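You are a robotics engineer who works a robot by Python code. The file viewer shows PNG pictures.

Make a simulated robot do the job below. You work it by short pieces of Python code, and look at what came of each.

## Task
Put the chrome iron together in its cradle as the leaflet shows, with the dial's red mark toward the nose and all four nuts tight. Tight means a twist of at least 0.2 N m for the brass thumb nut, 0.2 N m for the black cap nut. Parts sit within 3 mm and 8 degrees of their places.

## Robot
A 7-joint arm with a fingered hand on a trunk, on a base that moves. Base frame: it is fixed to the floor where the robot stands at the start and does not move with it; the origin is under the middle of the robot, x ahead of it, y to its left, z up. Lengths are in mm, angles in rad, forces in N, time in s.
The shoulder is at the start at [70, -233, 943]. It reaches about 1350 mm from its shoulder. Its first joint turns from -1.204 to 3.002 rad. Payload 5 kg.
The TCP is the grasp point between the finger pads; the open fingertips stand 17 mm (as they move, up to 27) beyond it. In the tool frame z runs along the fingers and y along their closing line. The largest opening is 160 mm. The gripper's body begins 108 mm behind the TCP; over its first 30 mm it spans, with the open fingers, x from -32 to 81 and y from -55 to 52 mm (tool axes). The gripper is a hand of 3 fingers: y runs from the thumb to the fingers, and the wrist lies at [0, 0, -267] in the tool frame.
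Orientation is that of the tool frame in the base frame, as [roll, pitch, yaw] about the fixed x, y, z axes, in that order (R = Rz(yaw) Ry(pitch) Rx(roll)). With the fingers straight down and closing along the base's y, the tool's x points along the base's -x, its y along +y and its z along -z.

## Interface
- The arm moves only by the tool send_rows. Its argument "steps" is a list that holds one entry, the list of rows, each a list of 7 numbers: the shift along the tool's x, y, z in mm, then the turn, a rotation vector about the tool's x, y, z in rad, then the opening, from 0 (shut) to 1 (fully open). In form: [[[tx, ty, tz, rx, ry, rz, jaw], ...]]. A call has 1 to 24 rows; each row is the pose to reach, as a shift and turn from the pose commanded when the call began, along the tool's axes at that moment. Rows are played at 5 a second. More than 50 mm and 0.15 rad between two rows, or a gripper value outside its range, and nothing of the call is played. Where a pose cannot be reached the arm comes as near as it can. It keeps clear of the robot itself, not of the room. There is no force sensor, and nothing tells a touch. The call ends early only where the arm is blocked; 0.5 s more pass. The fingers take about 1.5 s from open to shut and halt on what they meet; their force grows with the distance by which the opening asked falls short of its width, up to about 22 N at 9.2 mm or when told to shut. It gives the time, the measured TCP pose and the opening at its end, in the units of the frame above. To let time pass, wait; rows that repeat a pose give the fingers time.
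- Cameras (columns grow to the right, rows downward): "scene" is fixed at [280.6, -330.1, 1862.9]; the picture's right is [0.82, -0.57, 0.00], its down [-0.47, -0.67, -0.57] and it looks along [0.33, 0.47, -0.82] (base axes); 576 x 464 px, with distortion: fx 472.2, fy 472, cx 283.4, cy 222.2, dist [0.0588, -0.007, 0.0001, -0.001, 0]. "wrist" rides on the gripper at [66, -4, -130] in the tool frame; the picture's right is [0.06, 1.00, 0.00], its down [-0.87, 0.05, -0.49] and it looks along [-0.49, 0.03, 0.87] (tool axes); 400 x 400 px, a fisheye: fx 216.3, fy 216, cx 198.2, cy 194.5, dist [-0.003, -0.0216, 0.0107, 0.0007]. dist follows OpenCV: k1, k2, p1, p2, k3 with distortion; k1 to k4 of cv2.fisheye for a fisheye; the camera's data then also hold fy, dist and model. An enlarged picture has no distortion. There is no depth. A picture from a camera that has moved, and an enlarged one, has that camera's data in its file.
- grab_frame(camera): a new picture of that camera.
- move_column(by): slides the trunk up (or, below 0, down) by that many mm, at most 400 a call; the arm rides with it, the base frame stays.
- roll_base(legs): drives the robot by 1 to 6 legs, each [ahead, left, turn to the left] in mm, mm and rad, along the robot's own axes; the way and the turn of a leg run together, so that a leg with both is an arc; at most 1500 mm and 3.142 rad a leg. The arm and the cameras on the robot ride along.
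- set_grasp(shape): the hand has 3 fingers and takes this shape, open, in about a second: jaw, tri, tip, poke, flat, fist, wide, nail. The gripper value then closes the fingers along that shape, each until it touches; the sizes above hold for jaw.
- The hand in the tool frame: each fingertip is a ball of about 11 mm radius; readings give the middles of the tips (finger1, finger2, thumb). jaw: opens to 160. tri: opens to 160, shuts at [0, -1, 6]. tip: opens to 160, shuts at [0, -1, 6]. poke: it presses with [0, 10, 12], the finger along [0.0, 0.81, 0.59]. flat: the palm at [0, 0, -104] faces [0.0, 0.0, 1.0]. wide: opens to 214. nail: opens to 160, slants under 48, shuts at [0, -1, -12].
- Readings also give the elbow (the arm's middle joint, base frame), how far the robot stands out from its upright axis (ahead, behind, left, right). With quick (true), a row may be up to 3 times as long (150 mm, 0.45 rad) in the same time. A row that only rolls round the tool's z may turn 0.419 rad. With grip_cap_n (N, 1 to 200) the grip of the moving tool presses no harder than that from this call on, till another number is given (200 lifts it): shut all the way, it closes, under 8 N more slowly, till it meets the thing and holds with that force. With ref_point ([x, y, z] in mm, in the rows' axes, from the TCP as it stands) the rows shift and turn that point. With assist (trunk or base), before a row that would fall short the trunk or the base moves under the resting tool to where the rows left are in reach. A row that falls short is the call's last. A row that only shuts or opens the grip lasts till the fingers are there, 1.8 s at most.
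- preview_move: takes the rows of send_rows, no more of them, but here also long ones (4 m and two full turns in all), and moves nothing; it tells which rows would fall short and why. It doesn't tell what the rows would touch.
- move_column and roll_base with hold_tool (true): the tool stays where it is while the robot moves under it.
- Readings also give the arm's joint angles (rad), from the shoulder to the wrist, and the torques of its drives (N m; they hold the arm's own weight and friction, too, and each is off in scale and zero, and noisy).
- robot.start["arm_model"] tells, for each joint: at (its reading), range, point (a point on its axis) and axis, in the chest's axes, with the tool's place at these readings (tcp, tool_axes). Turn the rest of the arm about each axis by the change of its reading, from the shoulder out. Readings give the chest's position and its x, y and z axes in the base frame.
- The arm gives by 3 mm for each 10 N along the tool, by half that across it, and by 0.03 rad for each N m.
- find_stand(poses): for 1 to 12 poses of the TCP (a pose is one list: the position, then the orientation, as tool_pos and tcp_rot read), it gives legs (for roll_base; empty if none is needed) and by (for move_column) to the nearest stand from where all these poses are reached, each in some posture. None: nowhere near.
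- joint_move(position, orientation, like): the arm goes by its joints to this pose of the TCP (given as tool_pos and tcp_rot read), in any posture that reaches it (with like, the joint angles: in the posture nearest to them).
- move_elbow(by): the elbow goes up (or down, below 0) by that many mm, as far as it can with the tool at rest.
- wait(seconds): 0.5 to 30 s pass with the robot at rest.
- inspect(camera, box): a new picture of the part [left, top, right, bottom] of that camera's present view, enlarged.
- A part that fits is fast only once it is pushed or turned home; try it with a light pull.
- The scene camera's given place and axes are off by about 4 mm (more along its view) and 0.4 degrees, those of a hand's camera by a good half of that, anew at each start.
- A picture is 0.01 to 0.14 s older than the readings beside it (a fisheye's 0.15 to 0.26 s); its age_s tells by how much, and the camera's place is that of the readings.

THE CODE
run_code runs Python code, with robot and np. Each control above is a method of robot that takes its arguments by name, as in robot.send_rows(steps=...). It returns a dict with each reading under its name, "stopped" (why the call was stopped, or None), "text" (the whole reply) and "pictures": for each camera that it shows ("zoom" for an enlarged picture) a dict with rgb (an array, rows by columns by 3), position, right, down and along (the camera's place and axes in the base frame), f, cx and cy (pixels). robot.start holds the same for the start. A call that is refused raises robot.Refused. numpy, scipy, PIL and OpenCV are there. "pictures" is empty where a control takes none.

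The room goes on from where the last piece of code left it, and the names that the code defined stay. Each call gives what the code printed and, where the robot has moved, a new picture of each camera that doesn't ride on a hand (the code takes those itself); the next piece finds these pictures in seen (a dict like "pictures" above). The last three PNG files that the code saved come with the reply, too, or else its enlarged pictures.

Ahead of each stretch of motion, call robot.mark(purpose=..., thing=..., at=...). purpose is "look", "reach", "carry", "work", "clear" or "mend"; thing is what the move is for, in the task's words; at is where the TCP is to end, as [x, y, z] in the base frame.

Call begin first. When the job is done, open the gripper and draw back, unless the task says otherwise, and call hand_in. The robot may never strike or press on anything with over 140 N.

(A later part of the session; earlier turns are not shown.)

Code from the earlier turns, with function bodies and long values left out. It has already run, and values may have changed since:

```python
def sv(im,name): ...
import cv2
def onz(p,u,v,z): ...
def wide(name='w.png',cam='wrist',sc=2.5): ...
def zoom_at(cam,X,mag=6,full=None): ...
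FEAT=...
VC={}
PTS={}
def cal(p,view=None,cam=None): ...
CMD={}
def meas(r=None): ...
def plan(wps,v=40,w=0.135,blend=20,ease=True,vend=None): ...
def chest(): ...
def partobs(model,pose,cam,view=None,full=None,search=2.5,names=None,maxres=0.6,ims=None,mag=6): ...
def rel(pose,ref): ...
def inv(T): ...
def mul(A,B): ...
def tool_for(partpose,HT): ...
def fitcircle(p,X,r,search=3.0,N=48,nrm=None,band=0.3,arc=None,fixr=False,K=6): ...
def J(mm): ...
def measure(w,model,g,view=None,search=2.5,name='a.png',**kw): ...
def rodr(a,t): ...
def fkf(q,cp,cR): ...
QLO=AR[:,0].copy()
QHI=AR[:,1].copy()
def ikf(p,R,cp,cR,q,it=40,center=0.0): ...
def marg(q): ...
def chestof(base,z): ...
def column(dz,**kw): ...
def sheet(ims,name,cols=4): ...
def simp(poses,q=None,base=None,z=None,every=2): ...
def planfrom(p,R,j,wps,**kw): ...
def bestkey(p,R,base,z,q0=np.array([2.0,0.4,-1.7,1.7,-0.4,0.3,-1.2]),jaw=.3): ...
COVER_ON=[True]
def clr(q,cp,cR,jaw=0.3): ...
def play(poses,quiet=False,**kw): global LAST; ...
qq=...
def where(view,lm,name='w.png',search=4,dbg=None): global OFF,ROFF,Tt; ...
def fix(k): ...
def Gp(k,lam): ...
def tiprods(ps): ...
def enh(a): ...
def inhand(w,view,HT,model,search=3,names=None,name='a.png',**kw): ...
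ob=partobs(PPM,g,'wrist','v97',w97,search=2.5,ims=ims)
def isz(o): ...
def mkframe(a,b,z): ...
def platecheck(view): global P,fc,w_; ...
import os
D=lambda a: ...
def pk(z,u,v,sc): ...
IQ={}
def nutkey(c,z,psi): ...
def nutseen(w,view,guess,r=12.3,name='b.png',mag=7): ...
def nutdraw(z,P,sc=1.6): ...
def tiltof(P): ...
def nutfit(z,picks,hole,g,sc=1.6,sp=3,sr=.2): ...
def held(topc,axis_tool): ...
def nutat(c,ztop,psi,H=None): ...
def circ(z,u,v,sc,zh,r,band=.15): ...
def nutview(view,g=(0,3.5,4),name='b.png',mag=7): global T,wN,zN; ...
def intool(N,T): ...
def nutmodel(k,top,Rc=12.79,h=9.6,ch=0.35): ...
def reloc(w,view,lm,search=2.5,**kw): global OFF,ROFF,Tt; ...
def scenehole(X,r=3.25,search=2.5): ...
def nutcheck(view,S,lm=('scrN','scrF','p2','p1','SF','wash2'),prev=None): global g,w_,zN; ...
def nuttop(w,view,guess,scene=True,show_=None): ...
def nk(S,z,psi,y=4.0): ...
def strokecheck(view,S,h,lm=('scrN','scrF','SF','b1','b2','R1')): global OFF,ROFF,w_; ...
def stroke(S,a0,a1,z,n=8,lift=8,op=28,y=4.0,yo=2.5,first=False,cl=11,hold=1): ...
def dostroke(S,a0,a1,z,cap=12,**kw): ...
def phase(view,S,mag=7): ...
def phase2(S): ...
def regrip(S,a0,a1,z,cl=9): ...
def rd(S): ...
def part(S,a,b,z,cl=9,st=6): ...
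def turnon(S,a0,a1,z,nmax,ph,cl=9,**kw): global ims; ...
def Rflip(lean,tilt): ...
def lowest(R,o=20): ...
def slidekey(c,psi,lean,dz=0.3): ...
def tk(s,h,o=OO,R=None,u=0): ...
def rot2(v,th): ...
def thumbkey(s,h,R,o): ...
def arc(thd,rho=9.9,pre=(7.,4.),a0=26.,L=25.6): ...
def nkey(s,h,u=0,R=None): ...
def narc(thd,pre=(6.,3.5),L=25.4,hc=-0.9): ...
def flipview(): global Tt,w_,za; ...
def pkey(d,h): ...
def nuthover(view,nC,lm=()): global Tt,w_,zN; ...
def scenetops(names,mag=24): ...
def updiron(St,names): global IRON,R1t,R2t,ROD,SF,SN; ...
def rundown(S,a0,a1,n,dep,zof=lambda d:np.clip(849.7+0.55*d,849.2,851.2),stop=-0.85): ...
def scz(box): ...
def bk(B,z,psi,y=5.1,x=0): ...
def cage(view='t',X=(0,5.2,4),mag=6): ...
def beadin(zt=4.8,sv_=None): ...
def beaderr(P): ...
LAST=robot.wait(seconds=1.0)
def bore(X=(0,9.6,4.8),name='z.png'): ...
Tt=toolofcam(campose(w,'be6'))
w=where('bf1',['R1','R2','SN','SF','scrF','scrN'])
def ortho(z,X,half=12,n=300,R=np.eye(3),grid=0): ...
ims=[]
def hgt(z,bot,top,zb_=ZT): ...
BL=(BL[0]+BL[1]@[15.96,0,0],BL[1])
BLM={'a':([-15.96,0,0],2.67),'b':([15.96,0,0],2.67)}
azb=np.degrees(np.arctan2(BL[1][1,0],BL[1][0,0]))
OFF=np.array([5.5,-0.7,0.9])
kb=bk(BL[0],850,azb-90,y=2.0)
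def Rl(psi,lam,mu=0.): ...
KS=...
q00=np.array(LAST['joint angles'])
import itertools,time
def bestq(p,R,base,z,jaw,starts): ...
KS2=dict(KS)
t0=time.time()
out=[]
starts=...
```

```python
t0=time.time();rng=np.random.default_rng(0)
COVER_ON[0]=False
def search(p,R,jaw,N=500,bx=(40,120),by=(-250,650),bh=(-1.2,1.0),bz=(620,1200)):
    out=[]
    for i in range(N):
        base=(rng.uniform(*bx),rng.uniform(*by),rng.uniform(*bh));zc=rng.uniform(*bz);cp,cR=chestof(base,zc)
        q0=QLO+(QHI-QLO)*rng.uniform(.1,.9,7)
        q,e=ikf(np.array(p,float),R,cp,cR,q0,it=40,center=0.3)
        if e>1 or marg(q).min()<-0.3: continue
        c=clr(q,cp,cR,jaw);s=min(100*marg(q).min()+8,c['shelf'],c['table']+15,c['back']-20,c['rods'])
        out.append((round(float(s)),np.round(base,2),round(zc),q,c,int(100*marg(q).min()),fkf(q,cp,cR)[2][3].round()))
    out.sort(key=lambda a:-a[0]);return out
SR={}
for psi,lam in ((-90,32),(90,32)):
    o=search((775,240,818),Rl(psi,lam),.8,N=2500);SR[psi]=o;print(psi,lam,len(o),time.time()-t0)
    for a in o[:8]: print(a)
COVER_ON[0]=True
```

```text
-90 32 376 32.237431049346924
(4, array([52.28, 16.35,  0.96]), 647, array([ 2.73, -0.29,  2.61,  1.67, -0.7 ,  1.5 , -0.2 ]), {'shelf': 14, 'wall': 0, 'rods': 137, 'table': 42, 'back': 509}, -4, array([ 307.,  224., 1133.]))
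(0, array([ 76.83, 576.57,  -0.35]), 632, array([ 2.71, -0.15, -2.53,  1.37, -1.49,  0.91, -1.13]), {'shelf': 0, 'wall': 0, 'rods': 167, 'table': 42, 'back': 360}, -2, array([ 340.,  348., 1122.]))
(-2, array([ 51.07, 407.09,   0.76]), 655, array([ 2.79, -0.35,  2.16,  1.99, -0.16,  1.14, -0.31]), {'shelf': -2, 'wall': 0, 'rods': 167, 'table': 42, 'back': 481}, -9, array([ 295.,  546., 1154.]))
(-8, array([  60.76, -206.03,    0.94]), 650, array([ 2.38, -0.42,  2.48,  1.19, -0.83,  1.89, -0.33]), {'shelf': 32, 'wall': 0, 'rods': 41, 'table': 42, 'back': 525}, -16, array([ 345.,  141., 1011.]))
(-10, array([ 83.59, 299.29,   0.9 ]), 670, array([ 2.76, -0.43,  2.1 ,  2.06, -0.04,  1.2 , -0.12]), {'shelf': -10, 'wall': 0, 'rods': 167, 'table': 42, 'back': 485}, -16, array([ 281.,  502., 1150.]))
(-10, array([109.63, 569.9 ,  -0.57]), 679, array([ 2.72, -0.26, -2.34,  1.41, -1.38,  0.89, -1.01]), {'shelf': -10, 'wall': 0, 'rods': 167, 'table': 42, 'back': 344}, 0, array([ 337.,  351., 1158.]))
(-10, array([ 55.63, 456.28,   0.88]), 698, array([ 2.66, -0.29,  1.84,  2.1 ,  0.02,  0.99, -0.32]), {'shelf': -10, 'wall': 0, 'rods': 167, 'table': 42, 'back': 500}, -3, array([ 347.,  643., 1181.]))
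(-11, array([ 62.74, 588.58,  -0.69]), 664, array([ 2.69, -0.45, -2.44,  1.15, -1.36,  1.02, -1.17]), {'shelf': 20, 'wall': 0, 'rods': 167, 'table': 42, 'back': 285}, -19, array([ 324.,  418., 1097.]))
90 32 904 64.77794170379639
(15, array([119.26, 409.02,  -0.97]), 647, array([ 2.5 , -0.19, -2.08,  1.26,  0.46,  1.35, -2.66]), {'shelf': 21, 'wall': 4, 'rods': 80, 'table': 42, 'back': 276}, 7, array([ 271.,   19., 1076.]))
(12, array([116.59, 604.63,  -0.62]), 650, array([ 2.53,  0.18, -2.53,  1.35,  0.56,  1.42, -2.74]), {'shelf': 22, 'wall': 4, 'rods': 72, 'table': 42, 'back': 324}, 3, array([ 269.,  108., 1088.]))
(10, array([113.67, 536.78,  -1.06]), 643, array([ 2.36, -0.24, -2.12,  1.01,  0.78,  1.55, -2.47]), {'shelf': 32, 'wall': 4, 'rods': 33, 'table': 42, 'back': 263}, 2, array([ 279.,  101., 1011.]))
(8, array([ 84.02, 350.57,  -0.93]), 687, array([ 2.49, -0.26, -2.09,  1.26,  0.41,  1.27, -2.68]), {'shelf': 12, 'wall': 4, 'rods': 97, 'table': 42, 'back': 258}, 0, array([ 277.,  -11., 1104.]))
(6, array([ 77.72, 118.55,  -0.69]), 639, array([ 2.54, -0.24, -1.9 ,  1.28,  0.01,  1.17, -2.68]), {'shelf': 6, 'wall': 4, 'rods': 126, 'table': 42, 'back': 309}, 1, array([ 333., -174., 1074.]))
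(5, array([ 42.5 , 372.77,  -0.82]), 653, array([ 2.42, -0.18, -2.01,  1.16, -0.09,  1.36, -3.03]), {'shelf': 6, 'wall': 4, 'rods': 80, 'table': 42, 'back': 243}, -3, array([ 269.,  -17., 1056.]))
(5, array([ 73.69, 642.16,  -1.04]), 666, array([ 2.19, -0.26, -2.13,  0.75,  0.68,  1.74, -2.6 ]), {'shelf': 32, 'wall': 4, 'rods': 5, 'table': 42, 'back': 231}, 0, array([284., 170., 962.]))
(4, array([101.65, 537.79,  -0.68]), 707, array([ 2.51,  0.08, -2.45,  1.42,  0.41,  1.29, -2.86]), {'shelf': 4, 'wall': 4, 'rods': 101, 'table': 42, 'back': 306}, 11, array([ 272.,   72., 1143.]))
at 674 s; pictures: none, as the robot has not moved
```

```python
for base in [(78,437,-.497),(110,430,-.75),(115,420,-.95),(115,300,-.7)]:
  for zc in (898,1000,1100,1200):
    row=[]
    for n in ('bp','bq','tp','tq','th'):
        p,R,j=KS2[n];st=[]
        for q7 in ((2.0,-2.0) if n[0]=='t' else (-0.5,)): q0=q00.copy();q0[6]=q7;st.append(q0)
        s,q=bestq(p,R,base,zc,j,st);row.append(int(s))
        if n=='bp': qq=q
    print(base,zc,dict(zip(('bp','bq','tp','tq','th'),row)),qq,clr(qq,*chestof(base,zc),.45) if qq is not None else None)
```

```text
(78, 437, -0.497) 898 {'bp': 8, 'bq': 39, 'tp': 36, 'tq': 24, 'th': 37} [ 2.17  0.4  -2.18  1.21 -1.45  0.63 -1.02] {'shelf': 8, 'wall': 39, 'rods': 301, 'table': 55, 'back': 337, 'cover': 276}
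(78, 437, -0.497) 1000 {'bp': 15, 'bq': 32, 'tp': 39, 'tq': 24, 'th': 33} [ 2.03  0.46 -2.1   1.29 -1.39  0.48 -0.94] {'shelf': 22, 'wall': 39, 'rods': 307, 'table': 55, 'back': 338, 'cover': 276}
(78, 437, -0.497) 1100 {'bp': 24, 'bq': 29, 'tp': 41, 'tq': 24, 'th': 27} [ 1.99  0.45 -2.24  1.35 -1.18  0.47 -0.83] {'shelf': 24, 'wall': 39, 'rods': 307, 'table': 55, 'back': 342, 'cover': 276}
(78, 437, -0.497) 1200 {'bp': 34, 'bq': 30, 'tp': 43, 'tq': 24, 'th': 27} [ 1.85  0.46 -2.19  1.33 -1.14  0.36 -0.83] {'shelf': 34, 'wall': 39, 'rods': 307, 'table': 55, 'back': 347, 'cover': 276}
(110, 430, -0.75) 898 {'bp': 0, 'bq': 40, 'tp': 45, 'tq': 24, 'th': 43} [ 2.06  0.14 -1.97  1.06 -1.55  0.57 -1.13] {'shelf': 8, 'wall': 39, 'rods': 285, 'table': 55, 'back': 321, 'cover': 276}
(110, 430, -0.75) 1000 {'bp': 15, 'bq': 37, 'tp': 45, 'tq': 24, 'th': 38} [ 2.01  0.17 -2.07  1.19 -1.35  0.56 -0.98] {'shelf': 15, 'wall': 39, 'rods': 307, 'table': 55, 'back': 320, 'cover': 276}
(110, 430, -0.75) 1100 {'bp': 23, 'bq': 34, 'tp': 45, 'tq': 24, 'th': 32} [ 1.88  0.2  -2.02  1.21 -1.31  0.42 -0.95] {'shelf': 28, 'wall': 39, 'rods': 307, 'table': 55, 'back': 322, 'cover': 276}
(110, 430, -0.75) 1200 {'bp': 28, 'bq': 35, 'tp': 45, 'tq': 24, 'th': 30} [ 1.83  0.16 -2.17  1.23 -1.12  0.42 -0.87] {'shelf': 28, 'wall': 39, 'rods': 307, 'table': 55, 'back': 328, 'cover': 276}
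(115, 420, -0.95) 898 {'bp': -14, 'bq': 35, 'tp': 45, 'tq': 24, 'th': 47} [ 2.06 -0.15 -2.01  0.86 -1.53  0.69 -1.24] {'shelf': -14, 'wall': 39, 'rods': 252, 'table': 55, 'back': 300, 'cover': 276}
(115, 420, -0.95) 1000 {'bp': 4, 'bq': 30, 'tp': 45, 'tq': 24, 'th': 44} [ 1.91 -0.09 -1.88  0.96 -1.5   0.47 -1.15] {'shelf': 15, 'wall': 39, 'rods': 296, 'table': 55, 'back': 297, 'cover': 276}
(115, 420, -0.95) 1100 {'bp': 22, 'bq': 25, 'tp': 45, 'tq': 24, 'th': 39} [ 1.85 -0.08 -2.    1.04 -1.33  0.47 -1.04] {'shelf': 22, 'wall': 39, 'rods': 307, 'table': 55, 'back': 298, 'cover': 276}
(115, 420, -0.95) 1200 {'bp': 23, 'bq': 21, 'tp': 45, 'tq': 24, 'th': 36} [ 1.71 -0.07 -1.95  1.01 -1.31  0.33 -1.05] {'shelf': 36, 'wall': 39, 'rods': 307, 'table': 55, 'back': 300, 'cover': 276}
(115, 300, -0.7) 898 {'bp': 9, 'bq': 37, 'tp': 45, 'tq': 14, 'th': 21} [ 2.2   0.17 -2.05  1.4  -1.33  0.67 -0.74] {'shelf': 9, 'wall': 39, 'rods': 307, 'table': 55, 'back': 330, 'cover': 276}
(115, 300, -0.7) 1000 {'bp': 23, 'bq': 30, 'tp': 44, 'tq': 7, 'th': 14} [ 2.05  0.21 -2.    1.46 -1.3   0.51 -0.68] {'shelf': 23, 'wall': 39, 'rods': 307, 'table': 55, 'back': 335, 'cover': 276}
(115, 300, -0.7) 1100 {'bp': 28, 'bq': 24, 'tp': 43, 'tq': 5, 'th': 7} [ 2.02  0.17 -2.15  1.51 -1.09  0.47 -0.58] {'shelf': 28, 'wall': 39, 'rods': 307, 'table': 55, 'back': 341, 'cover': 276}
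(115, 300, -0.7) 1200 {'bp': 39, 'bq': 20, 'tp': 45, 'tq': 7, 'th': 5} [ 1.87  0.18 -2.14  1.49 -1.09  0.34 -0.6 ] {'shelf': 39, 'wall': 39, 'rods': 307, 'table': 55, 'back': 347, 'cover': 276}
at 674 s; pictures: none, as the robot has not moved
```

```python
dz=250
p0=CMD['p']+[0,0,dz]
ps=planfrom(p0,CMD['R'],CMD['jaw'],[(np.r_[565,60,1040],D(-123),J(40)),(np.r_[585,-110,960],D(-118),J(60)),(np.r_[660,-215,915],D(-114),J(68)),(kb[0]+[-14,0,30],kb[1],J(68)),kb+(J(68),25)],v=48)
ps2=ps+planfrom(*ps[-1],[bk(BL[0],817,azb-90,y=2)+(J(68),15)])
print(len(ps),tiprods(ps));q=simp(ps2,z=898+dz,every=2)
```

```text
16 91
0 [ 555.  226. 1124.] [ 2.48  0.34 -1.84  2.12 -1.13  0.75  0.43] {'shelf': 55, 'wall': 249, 'rods': 245, 'table': 362, 'back': 320, 'cover': 357, 'm': 33} [ 260. -100. 1568.]
2 [ 560.  143. 1082.] [ 2.44  0.43 -1.95  2.15 -1.14  0.66  0.25] {'shelf': 40, 'wall': 244, 'rods': 198, 'table': 320, 'back': 313, 'cover': 333, 'm': 32} [ 241. -148. 1540.]
4 [ 565.   61. 1041.] [ 2.41  0.52 -2.07  2.13 -1.15  0.58  0.06] {'shelf': 41, 'wall': 239, 'rods': 157, 'table': 278, 'back': 306, 'cover': 302, 'm': 31} [ 221. -190. 1510.]
6 [ 575.  -23. 1001.] [ 2.37  0.59 -2.18  2.07 -1.16  0.51 -0.15] {'shelf': 47, 'wall': 230, 'rods': 134, 'table': 239, 'back': 301, 'cover': 295, 'm': 30} [ 205. -223. 1480.]
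8 [ 586. -105.  962.] [ 2.33  0.64 -2.28  1.98 -1.15  0.46 -0.36] {'shelf': 53, 'wall': 220, 'rods': 165, 'table': 200, 'back': 298, 'cover': 314, 'm': 28} [ 195. -248. 1451.]
10 [ 633. -178.  931.] [ 2.26  0.61 -2.35  1.79 -1.13  0.46 -0.56] {'shelf': 50, 'wall': 174, 'rods': 225, 'table': 169, 'back': 307, 'cover': 335, 'm': 21} [ 226. -250. 1428.]
12 [ 701. -216.  899.] [ 2.16  0.52 -2.38  1.57 -1.09  0.5  -0.7 ] {'shelf': 69, 'wall': 107, 'rods': 276, 'table': 137, 'back': 327, 'cover': 318, 'm': 19} [ 288. -234. 1403.]
14 [ 759. -217.  860.] [ 2.07  0.43 -2.38  1.42 -1.05  0.53 -0.75] {'shelf': 41, 'wall': 48, 'rods': 303, 'table': 98, 'back': 345, 'cover': 287, 'm': 18} [ 347. -212. 1372.]
16 [ 764. -217.  844.] [ 2.04  0.42 -2.38  1.41 -1.04  0.52 -0.75] {'shelf': 32, 'wall': 43, 'rods': 306, 'table': 81, 'back': 348, 'cover': 282, 'm': 18} [ 355. -211. 1361.]
18 [ 764. -217.  822.] [ 2.02  0.42 -2.38  1.41 -1.02  0.5  -0.74] {'shelf': 24, 'wall': 43, 'rods': 306, 'table': 60, 'back': 349, 'cover': 278, 'm': 18} [ 359. -214. 1349.]
19 [ 764. -217.  816.] [ 2.01  0.42 -2.38  1.41 -1.01  0.49 -0.74] {'shelf': 23, 'wall': 43, 'rods': 306, 'table': 54, 'back': 349, 'cover': 277, 'm': 18} [ 360. -215. 1346.]
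worst {'shelf': 23, 'wall': 43, 'rods': 134, 'table': 54, 'back': 298, 'cover': 277, 'm': 18}
at 674 s; pictures: none, as the robot has not moved
```

```python
robot.mark(purpose="reach",thing="blue terminal block",at=[float(v) for v in bk(BL[0],817,azb-90,y=2)[0]])
column(250)
ps=plan([(np.r_[552,60,1040],D(-123),J(40)),(np.r_[578,-112,960],D(-118),J(60)),(np.r_[660,-217,915],D(-114),J(68)),(kb[0]+[-14,0,30],kb[1],J(68)),kb+(J(68),25)],v=48)
play(ps[:10],grip_cap_n=200);print(simp(ps[10:],every=0))
assert clr(np.array(LAST['joint angles']),*chest())['shelf']>30
play(ps[10:]+[ps[-1]])
w=wide('w.png');VC['bl1']=np.zeros(6);ims=[];ob=partobs(BLM,BL,'wrist','bl1',w,search=5,ims=ims);sheet(ims,'a.png')
for n,L,z,uv in ob: print(n,onz(z,*uv,813.6+1.2)-[0,0,1.2]-(BL[0]+BL[1]@L))
```

```text
t 678.0 pos [559.9, 245.0, 1134.7] rot [3.139, 0.001, -2.237] open 13.0 stopped None
  q [ 2.49  0.3  -1.82  2.1  -1.12  0.77  0.46] elbow [263.0, -79.0, 1577.4] base [77.7, 437.4, -0.497] chest z 1146.5 shelf: 322.0 232.0 102.0
!! clock: 681.1
tool_pos: [616.2, -144.5, 948.2]
tcp_rot: [3.136, -0.001, -2.037]
opening: 62.7
shape: tri
fingertips: [[15.6, 41.4, 5.9], [-15.5, 42.2, 6.3], [-0.3, -43.3, 3.7]]
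joint angles: [2.269, 0.639, -2.262, 1.871, -1.192, 0.449, -0.478]
joint torques: [47.01, -9.8, 16.75, -8.22, -0.03, 0.02, -0.24]
elbow: [213.9, -254.2, 1428.6]
joints allow a turn about the tool's z of: [3.491, -2.618]
trunk travel left (down, up): [-539.0, 401.0]
robot x, y, heading: [77.7, 437.4, -0.497]
stands out: [837.0, 280.0, 280.0, 649.0]
chest position: [82.7, 431.1, 1149.0]
chest axes: [[0.879, -0.4769, -0.0044], [0.4769, 0.8789, 0.0038], [0.0021, -0.0055, 1.0]]
t 681.1 pos [616.2, -144.5, 948.2] rot [3.136, -0.001, -2.037] open 62.7 stopped None
  q [ 2.27  0.64 -2.26  1.87 -1.19  0.45 -0.48] elbow [213.9, -254.2, 1428.6] base [77.7, 437.4, -0.497] chest z 1149.0 shelf: 179.0 108.0 77.0
err [12.67  0.19  2.21]
Traceback (most recent call last):
  File "code404", line 4, in <module>
    play(ps[:10],grip_cap_n=200);print(simp(ps[10:],every=0))
    ~~~~^^^^^^^^^^^^^^^^^^^^^^^^
  File "code187", line 12, in play
    raise RuntimeError('move stopped or fell short')
RuntimeError: move stopped or fell short
at 681 s; pictures: scene
```

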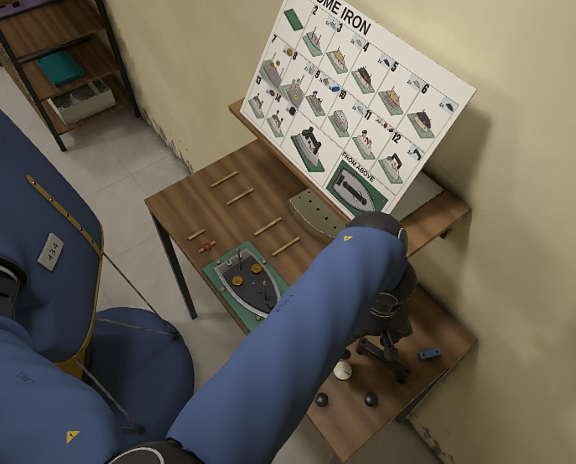

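```python
def resync(keep=(0,0,0)):
    global OFF
    d=meas()[0]-CMD['p']-np.array(keep);CMD['p']=CMD['p']+d;OFF=np.array(keep,float)+[0,0,-1.2];print('shifted',d)
resync()
kb=bk(BL[0],850,azb-90,y=2.0)
ps=plan([(np.r_[666,-217,917],D(-114),J(68)),(kb[0]+[-14,0,30],kb[1],J(68)),kb+(J(68),25)],v=48)
simp(ps,every=0)
play(ps+[ps[-1]])
w=wide('w.png');VC['bl1']=np.zeros(6);ims=[];ob=partobs(BLM,BL,'wrist','bl1',w,search=5,ims=ims);sheet(ims,'a.png')
for n,L,z,uv in ob: print(n,onz(z,*uv,813.6+1.2)-[0,0,1.2]-(BL[0]+BL[1]@L))
```

```text
shifted [12.67  0.19  2.21]
worst {'shelf': 38, 'wall': 38, 'rods': 211, 'table': 89, 'back': 306, 'cover': 282, 'm': 23}
t 683.8 pos [763.2, -217.9, 854.3] rot [-3.141, 0.001, -1.937] open 67.2 stopped None
  q [ 2.    0.47 -2.25  1.4  -1.17  0.45 -0.8 ] elbow [343.6, -227.2, 1342.4] base [77.7, 437.4, -0.497] chest z 1147.5 shelf: 106.0 103.0 122.0
  err [-6.44  0.03  3.1 ] [ 0.04 -0.05  0.13] {'shelf': 46, 'wall': 49, 'rods': 308, 'table': 94, 'back': 345, 'cover': 286}
a [ 1.39 -0.99  0.  ]
b [ 1.22 -1.1   0.  ]
at 684 s; pictures: scene, w.png, a.png
```

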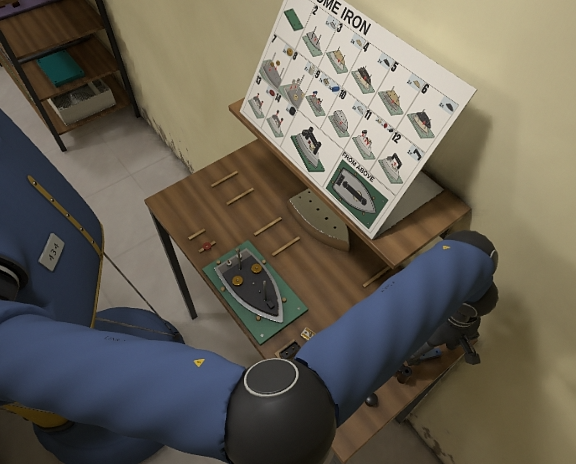

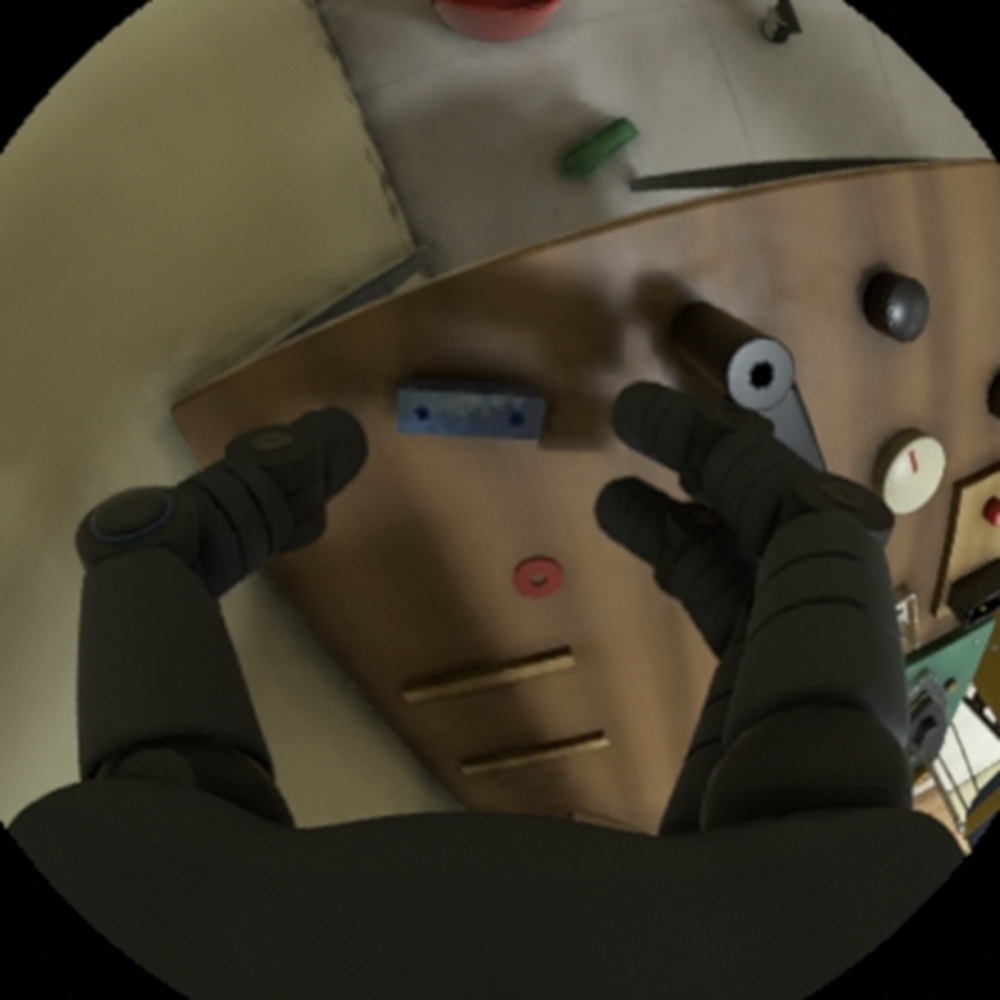

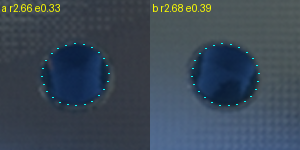

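```python
for n,L in (('blA',[-15.96,0,0]),('blB',[15.96,0,0])): PTS[n]=BL[0]+BL[1]@L;FEAT[n]=(PTS[n].copy(),2.67)
reloc(w,'bl1',['blA','blB'],search=4);print(OFF,Tt[0],meas()[0])
fc=cal(w,'bl1');ZB={}
for n,X,mg in (('foot',[682,-220.7,845],4),('wash',[766,-132,802],6),('dial',[583,-136,815],5),('cap',[590,-220,812],5)):
    ZB[n]=cal(zoom_at('wrist',X,mag=mg,full=fc),'bl1')
sheet([cv2.resize(enh(z['rgb']),None,fx=1.2,fy=1.2) for z in ZB.values()],'a.png')
f=fitcircle(ZB['foot'],[682.2,-220.7,850.6],11,search=5);print(onz(ZB['foot'],*f['uv'],850.6),f['r'],f['res'])
f=fitcircle(ZB['wash'],[766,-132,802.6],11,search=5);print(onz(ZB['wash'],*f['uv'],802.6),f['r'],f['res'])
```

```text
loc bl1 ['blA', 'blB'] res [0.2 0.2] world corr [-1.33  0.8  -0.64] [-0.01 -0.04  0.17] sd [0.72 0.71 0.54]
[-8.23  0.71  1.82] [ 761.42 -217.22  853.02] [ 763.2 -217.9  854.3]
[ 680.73 -220.87  850.6 ] 10.35577731690234 0.19565582467538398
[ 765.1  -132.92  802.6 ] 10.90849182101335 0.21764083806808698
at 684 s; pictures: dbg.png, a.png
```

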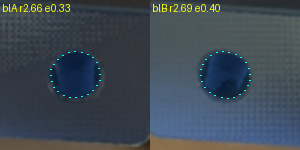

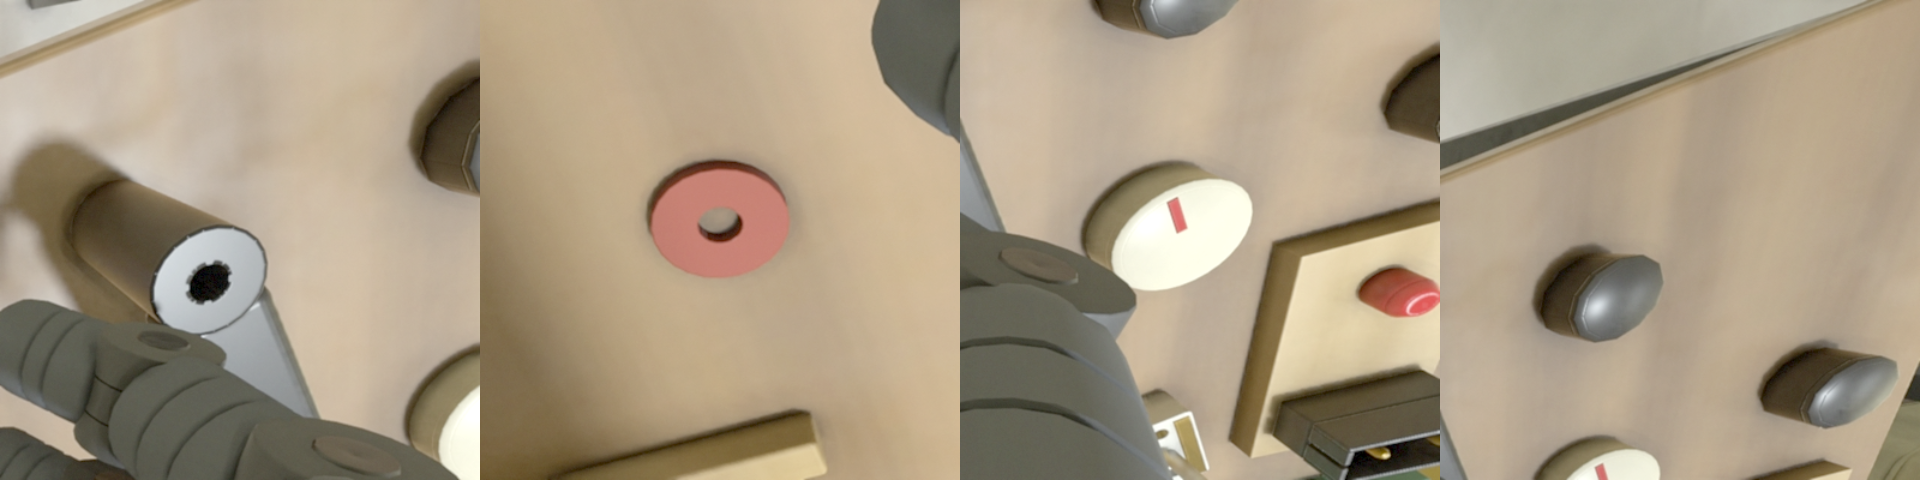

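```python
resync();OFF=Tt[0]-CMD['p'];ROFF=np.eye(3);print(OFF)
k1=bk(BL[0],840,azb-90,y=2.2);k=bk(BL[0],818.5,azb-90,y=2.2)
ps=plan([k1+(J(54),),k+(J(54),13)],v=14);play(ps+[ps[-1]]*2)
w=where('bl2',['blA','blB'],search=3);print(Tt[0],Tt[1].T@(BL[0]-Tt[0]),LAST['fingertips'])
```

```text
shifted [-6.44  0.03  3.1 ]
[-1.78  0.68 -1.28]
t 685.5 pos [772.5, -220.4, 818.6] rot [3.141, 0.001, -1.937] open 54.3 stopped None
  q [ 1.96  0.45 -2.25  1.37 -1.14  0.43 -0.81] elbow [354.5, -227.6, 1321.5] base [77.7, 437.4, -0.497] chest z 1147.5 shelf: 92.0 92.0 128.0
  err [ 0.89 -1.72 -1.18] [0.07 0.01 0.13] {'shelf': 31, 'wall': 38, 'rods': 314, 'table': 59, 'back': 350, 'cover': 278}
loc bl2 ['blA', 'blB'] res [0. 0.] world corr [-1.77 -0.77  1.15] [-0.01  0.01  0.07] sd [0.74 0.73 0.37]
true-cmd [-1.18  0.38 -1.04] [0.2  0.08 0.17]
[ 770.43 -218.3   818.74] [-0.06  2.85  5.15] [[14.9, 37.3, 6.1], [-14.8, 36.6, 6.0], [-0.2, -38.5, 4.0]]
at 686 s; pictures: scene, w.png, dbg.png
```

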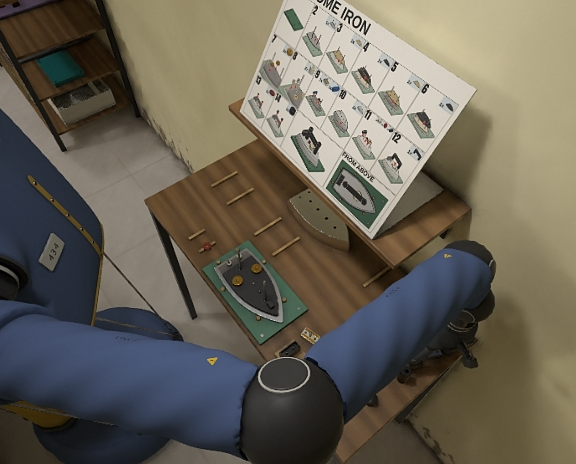

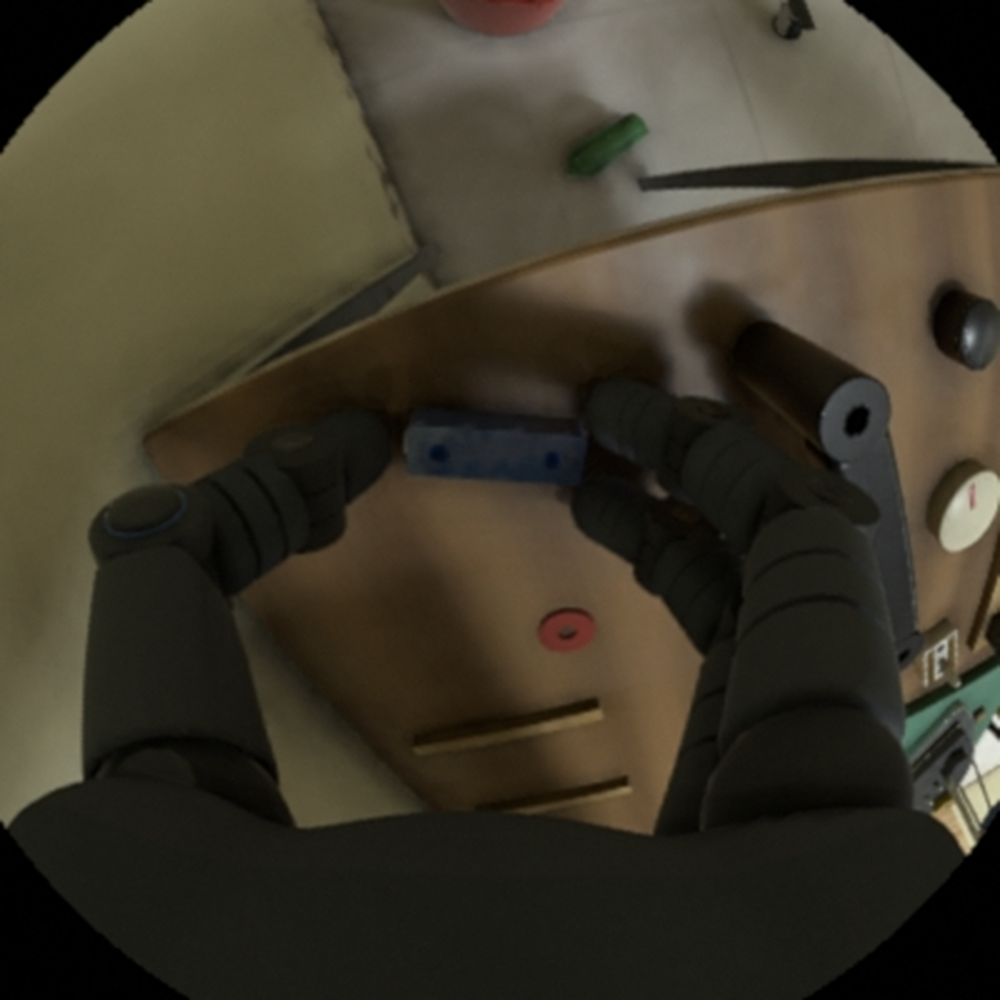

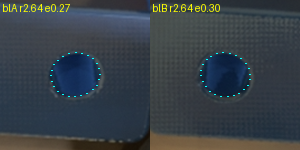

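```python
p0=CMD['p'].copy();R_=CMD['R']
play([(p0-[0,0,0.7],R_,J(48)),(p0-[0,0,0.7],R_,J(43)),(p0-[0,0,0.7],R_,J(36))]+[(p0-[0,0,0.7],R_,J(30))]*2,quiet=True,grip_cap_n=6);print(meas()[0],LAST['opening'],LAST['fingertips'])
play([(p0-[0,0,d],R_,J(30)) for d in (3.5,5.5,5.5)],quiet=True);print(meas()[0],LAST['opening'],LAST['fingertips'])
robot.mark(purpose="carry",thing="blue terminal block",at=[527.,230.,853.])
play([(p0+[0,0,d],R_,J(30)) for d in (-1,4,9,9,9)],quiet=True);print(meas()[0],LAST['opening'],LAST['fingertips'])
HB=(np.array([0,2.5,2.8]),np.array([[0,-1,0],[-1,0,0],[0,0,-1.]]).T)
print(mul(inv(Tt),BL))
w=wide('w.png');HB,P=inhand(w,'t',mul(inv((Tt[0]-[0,0,2],Tt[1])),BL),BLM,search=3,sr=.02,sp=2)
z=zoom_at('wrist',P[0],mag=3.5,full=cal(w,'t'));sv(cv2.resize(enh(z['rgb']),None,fx=2.2,fy=2.2),'z.png');print(HB[0])
```

```text
[ 772.2 -217.1  817.6] 43.8 [[15.4, 33.1, 6.1], [-14.9, 31.6, 5.6], [0.1, -32.8, 5.1]]
[ 772.1 -217.1  817.2] 44.7 [[15.4, 33.1, 6.1], [-15.2, 31.0, 6.2], [0.2, -33.5, 4.4]]
[ 771.  -218.8  826.2] 44.2 [[15.4, 33.1, 6.1], [-15.2, 31.0, 6.2], [-0.1, -33.3, 4.9]]
(array([-0.06,  2.85,  5.15]), array([[ 0., -1., -0.],
       [-1., -0.,  0.],
       [-0.,  0., -1.]]))
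fit n 2 res [0.2 0.1] sd [0.09 0.21 0.43] [1.15 1.14 0.6 ]
in hand change (array([ 0.74, -0.05, -2.04]), array([ 0.  , -0.07,  0.54]))
[-0.01  2.11  5.18]
at 689 s; pictures: scene, w.png, a.png, z.png
```

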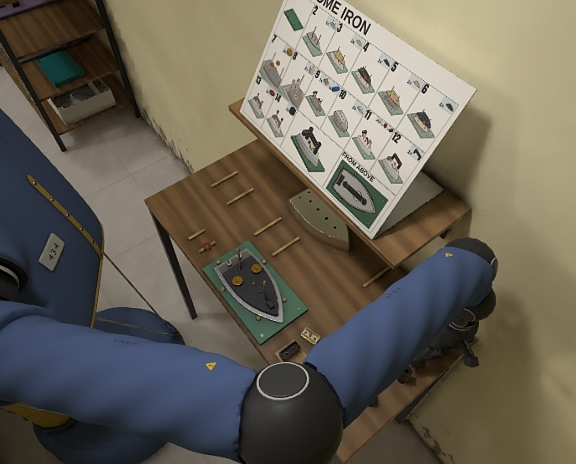

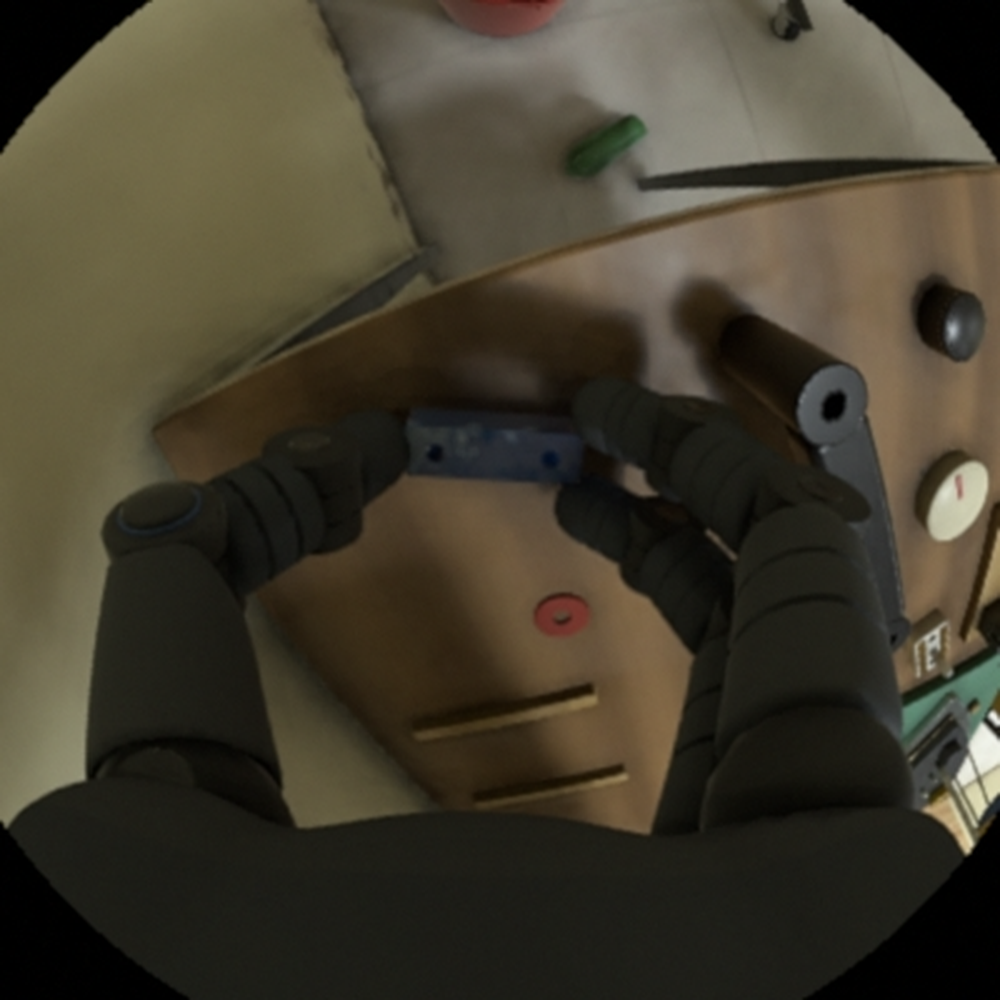

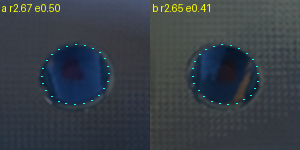

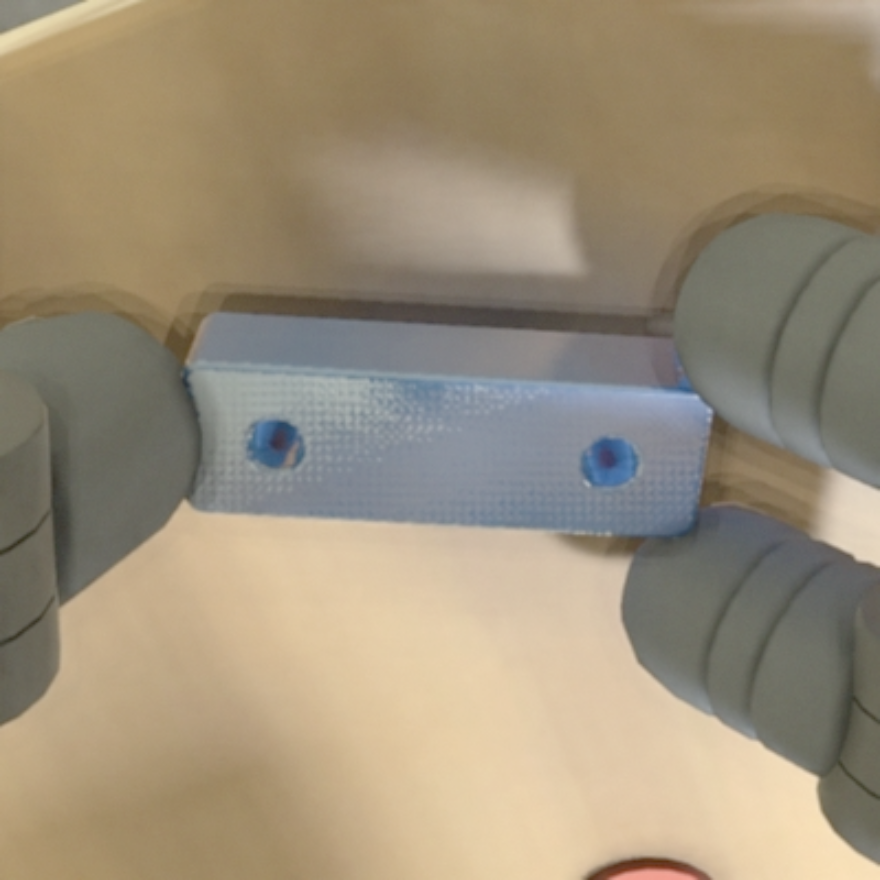

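```python
LAST=robot.wait(seconds=2.5)
w=wide('w.png');os.remove('w.png');HB2,P=inhand(w,'t',HB,BLM,search=2,sr=.02,sp=2)
z2=zoom_at('wrist',P[0],mag=3.5,full=cal(w,'t'));sheet([cv2.resize(enh(a['rgb']),None,fx=2.2,fy=2.2) for a in (z,z2)],'z.png');print(HB2[0])
```

```text
fit n 2 res [0. 0.] sd [0.09 0.21 0.43] [1.15 1.14 0.6 ]
in hand change (array([ 0.02,  0.07, -0.1 ]), array([-0.  , -0.  , -0.14]))
[-0.07  2.09  5.28]
at 692 s; pictures: scene, a.png, z.png
```

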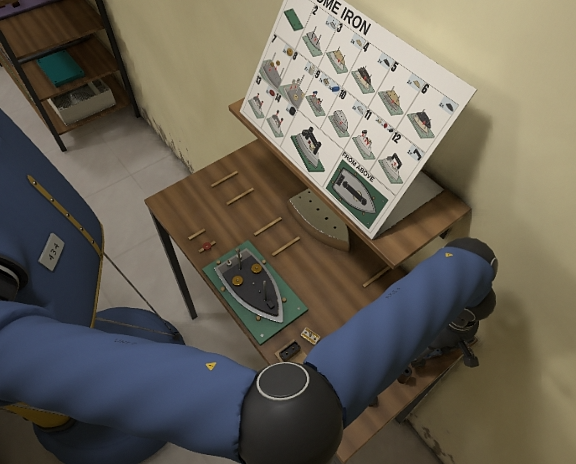

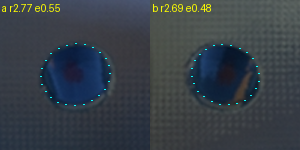

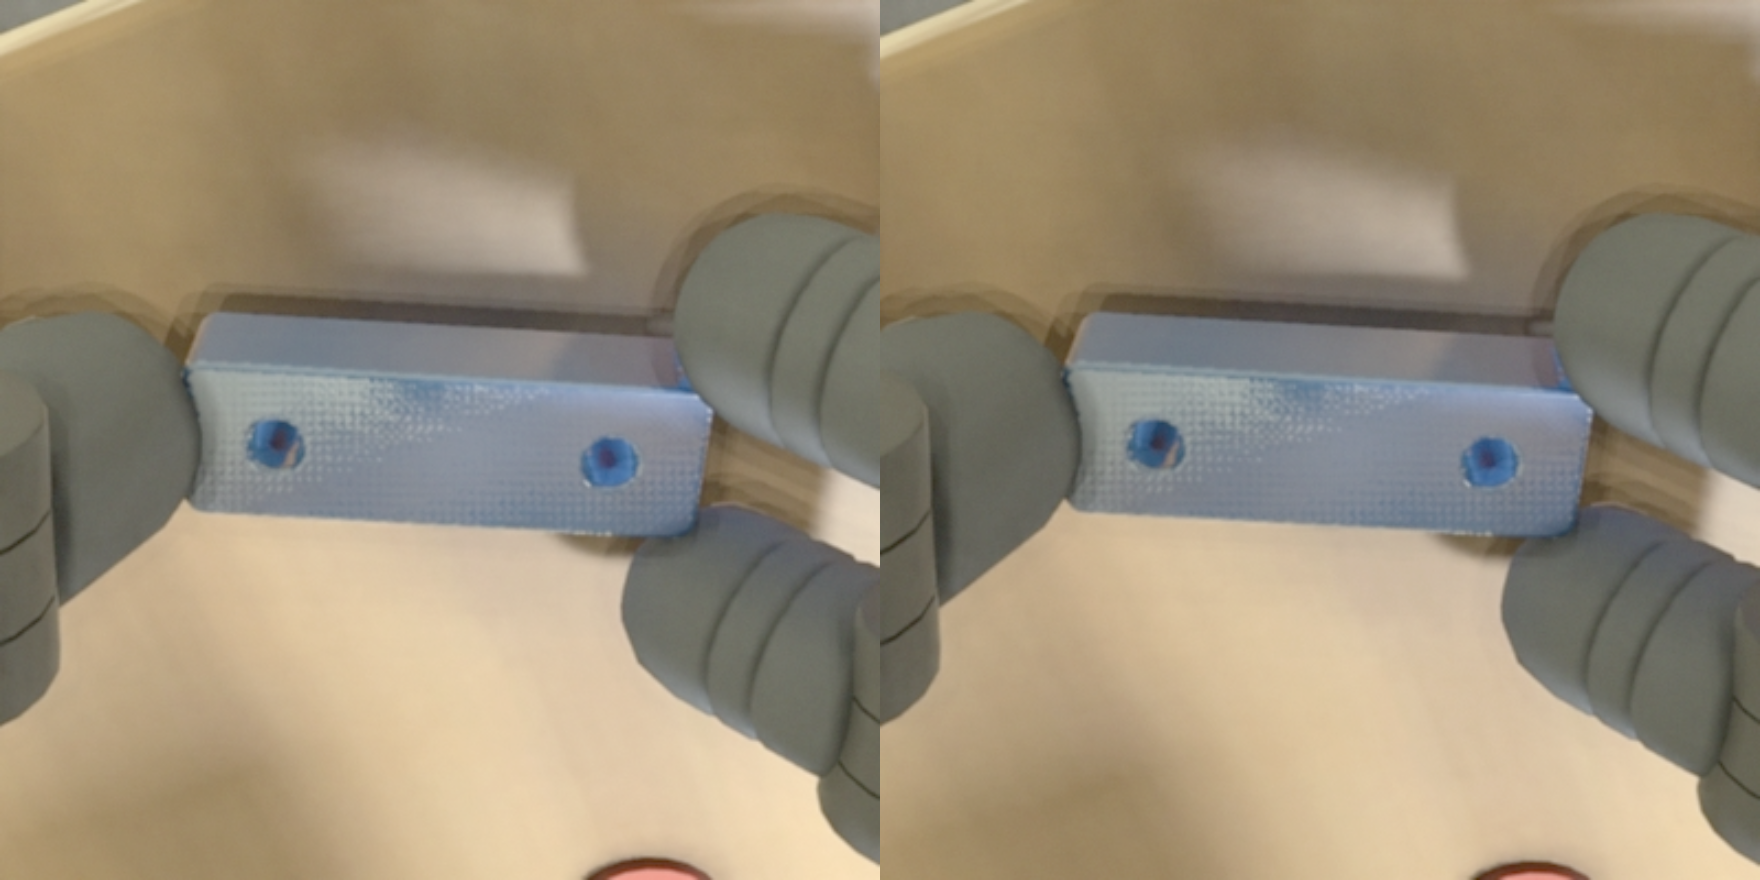

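```python
HB=HB2
BT=mkframe(IQ['eN'],IQ['eF'],846.05+12);BT=(np.r_[(IQ['eN']+IQ['eF'])[:2]/2,846.05+12],BT[1])   # block top pose with its bottom at the pins' tips
def flat(T):
    """keep the tool upright, same yaw"""
    return T[0],D(np.degrees(np.arctan2(T[1][1,0],T[1][0,0])))
OFF=np.array([0,0,-1.0]);ROFF=np.eye(3)
kh=fix(flat(tool_for((BT[0]+[0,0,7],BT[1]),HB)));print(kh[0],np.degrees(np.arctan2(kh[1][1,0],kh[1][0,0])))
p0=CMD['p']
ps=plan([(p0+[0,0,55],None,None,30),(np.r_[690,-222,900],None,None),(np.r_[590,-150,925],D(-106),None),(np.r_[548,20,952],D(-98),None),(np.r_[535,200,955],kh[1],None),(kh[0]+[0,12,62],kh[1],None,35),(kh[0]+[0,5,22],kh[1],None,28),kh+(None,18)],v=46)
print(len(ps),tiprods(ps));simp(ps,every=3)
```

```text
[529.38 230.16 871.32] -87.80836643458504
20 12
0 [ 772. -219.  843.] [ 1.97  0.46 -2.22  1.37 -1.19  0.43 -0.82] {'shelf': 40, 'wall': 43, 'rods': 318, 'table': 81, 'back': 349, 'cover': 282, 'm': 28} [ 354. -235. 1324.]
3 [ 703. -221.  897.] [ 2.08  0.58 -2.21  1.55 -1.24  0.42 -0.79] {'shelf': 77, 'wall': 112, 'rods': 288, 'table': 135, 'back': 327, 'cover': 322, 'm': 22} [ 284. -264. 1362.]
6 [ 597. -153.  924.] [ 2.18  0.72 -2.17  1.9  -1.27  0.37 -0.68] {'shelf': 58, 'wall': 213, 'rods': 206, 'table': 161, 'back': 301, 'cover': 316, 'm': 19} [ 199. -291. 1383.]
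9 [560. -29. 944.] [ 2.21  0.66 -2.07  2.13 -1.25  0.38 -0.49] {'shelf': 75, 'wall': 241, 'rods': 111, 'table': 182, 'back': 307, 'cover': 257, 'm': 21} [ 217. -271. 1409.]
12 [542. 101. 953.] [ 2.21  0.52 -1.95  2.26 -1.19  0.4  -0.3 ] {'shelf': 80, 'wall': 251, 'rods': 83, 'table': 191, 'back': 326, 'cover': 239, 'm': 25} [ 281. -223. 1437.]
15 [532. 222. 944.] [ 2.18  0.32 -1.84  2.3  -1.13  0.38 -0.12] {'shelf': 88, 'wall': 255, 'rods': 77, 'table': 182, 'back': 352, 'cover': 208, 'm': 21} [ 363. -150. 1450.]
18 [529. 232. 880.] [ 2.1   0.27 -1.9   2.31 -1.11  0.26 -0.09] {'shelf': 84, 'wall': 257, 'rods': 43, 'table': 118, 'back': 364, 'cover': 168, 'm': 19} [ 402. -142. 1411.]
19 [529. 230. 871.] [ 2.08  0.27 -1.91  2.31 -1.11  0.24 -0.09] {'shelf': 84, 'wall': 257, 'rods': 41, 'table': 109, 'back': 365, 'cover': 164, 'm': 19} [ 405. -143. 1405.]
worst {'shelf': 40, 'wall': 43, 'rods': 41, 'table': 81, 'back': 301, 'cover': 164, 'm': 19}
at 692 s; pictures: none, as the robot has not moved
```

```python
ps=plan([(p0+[0,0,55],None,None,30),(np.r_[690,-222,900],None,None),(np.r_[590,-150,925],D(-106),None),(np.r_[548,20,952],D(-98),None),(np.r_[535,200,955],kh[1],None),(kh[0]+[0,12,62],kh[1],None,35),(kh[0]+[0,5,22],kh[1],None,28),(kh[0]+[0,2,5],kh[1],None,18)],v=44)
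play(ps+[ps[-1]]*3)
w=where('bl3',['R1','R2','SN','SF','p1','p2','wash2'],search=3.5)
def blockerr(w,view):
    global HB
    P=measure(w,BLM,mul(Tt,HB),view,search=1.5,sr=.01,sp=.7);HB=mul(inv(Tt),P);d=rel(P,BT);print('in hand',HB[0],'block rel target',d);return P
P=blockerr(w,'bl3')
```

```text
t 696.8 pos [527.3, 230.0, 875.0] rot [3.141, 0.004, -1.534] open 43.8 stopped None
  q [ 2.08  0.28 -1.89  2.32 -1.12  0.25 -0.09] elbow [398.4, -138.9, 1404.4] base [77.7, 437.4, -0.497] chest z 1149.2 shelf: 183.0 134.0 134.0
  err [-2.08 -2.16 -1.32] [ 0.23  0.04 -0.08] {'shelf': 88, 'wall': 256, 'rods': 50, 'table': 116, 'back': 363, 'cover': 166}
loc bl3 ['SN', 'SF', 'p1', 'p2', 'wash2'] res [0.5 0.8 0.4 0.4 0.2] world corr [ 0.55  0.31 -0.54] [0.09 0.18 0.01] sd [0.68 0.29 0.13]
true-cmd [-2.04 -0.68 -1.76] [ 0.25  0.15 -0.05]
fit n 2 res [0. 0.] sd [0.06 0.18 0.36] [0.57 0.57 0.35]
in hand [-0.24  2.16  5.25] block rel target (array([-2.04,  1.58, 11.27]), array([ 0.09, -0.08, -0.25]))
at 697 s; pictures: scene, w.png, dbg.png, a.png
```

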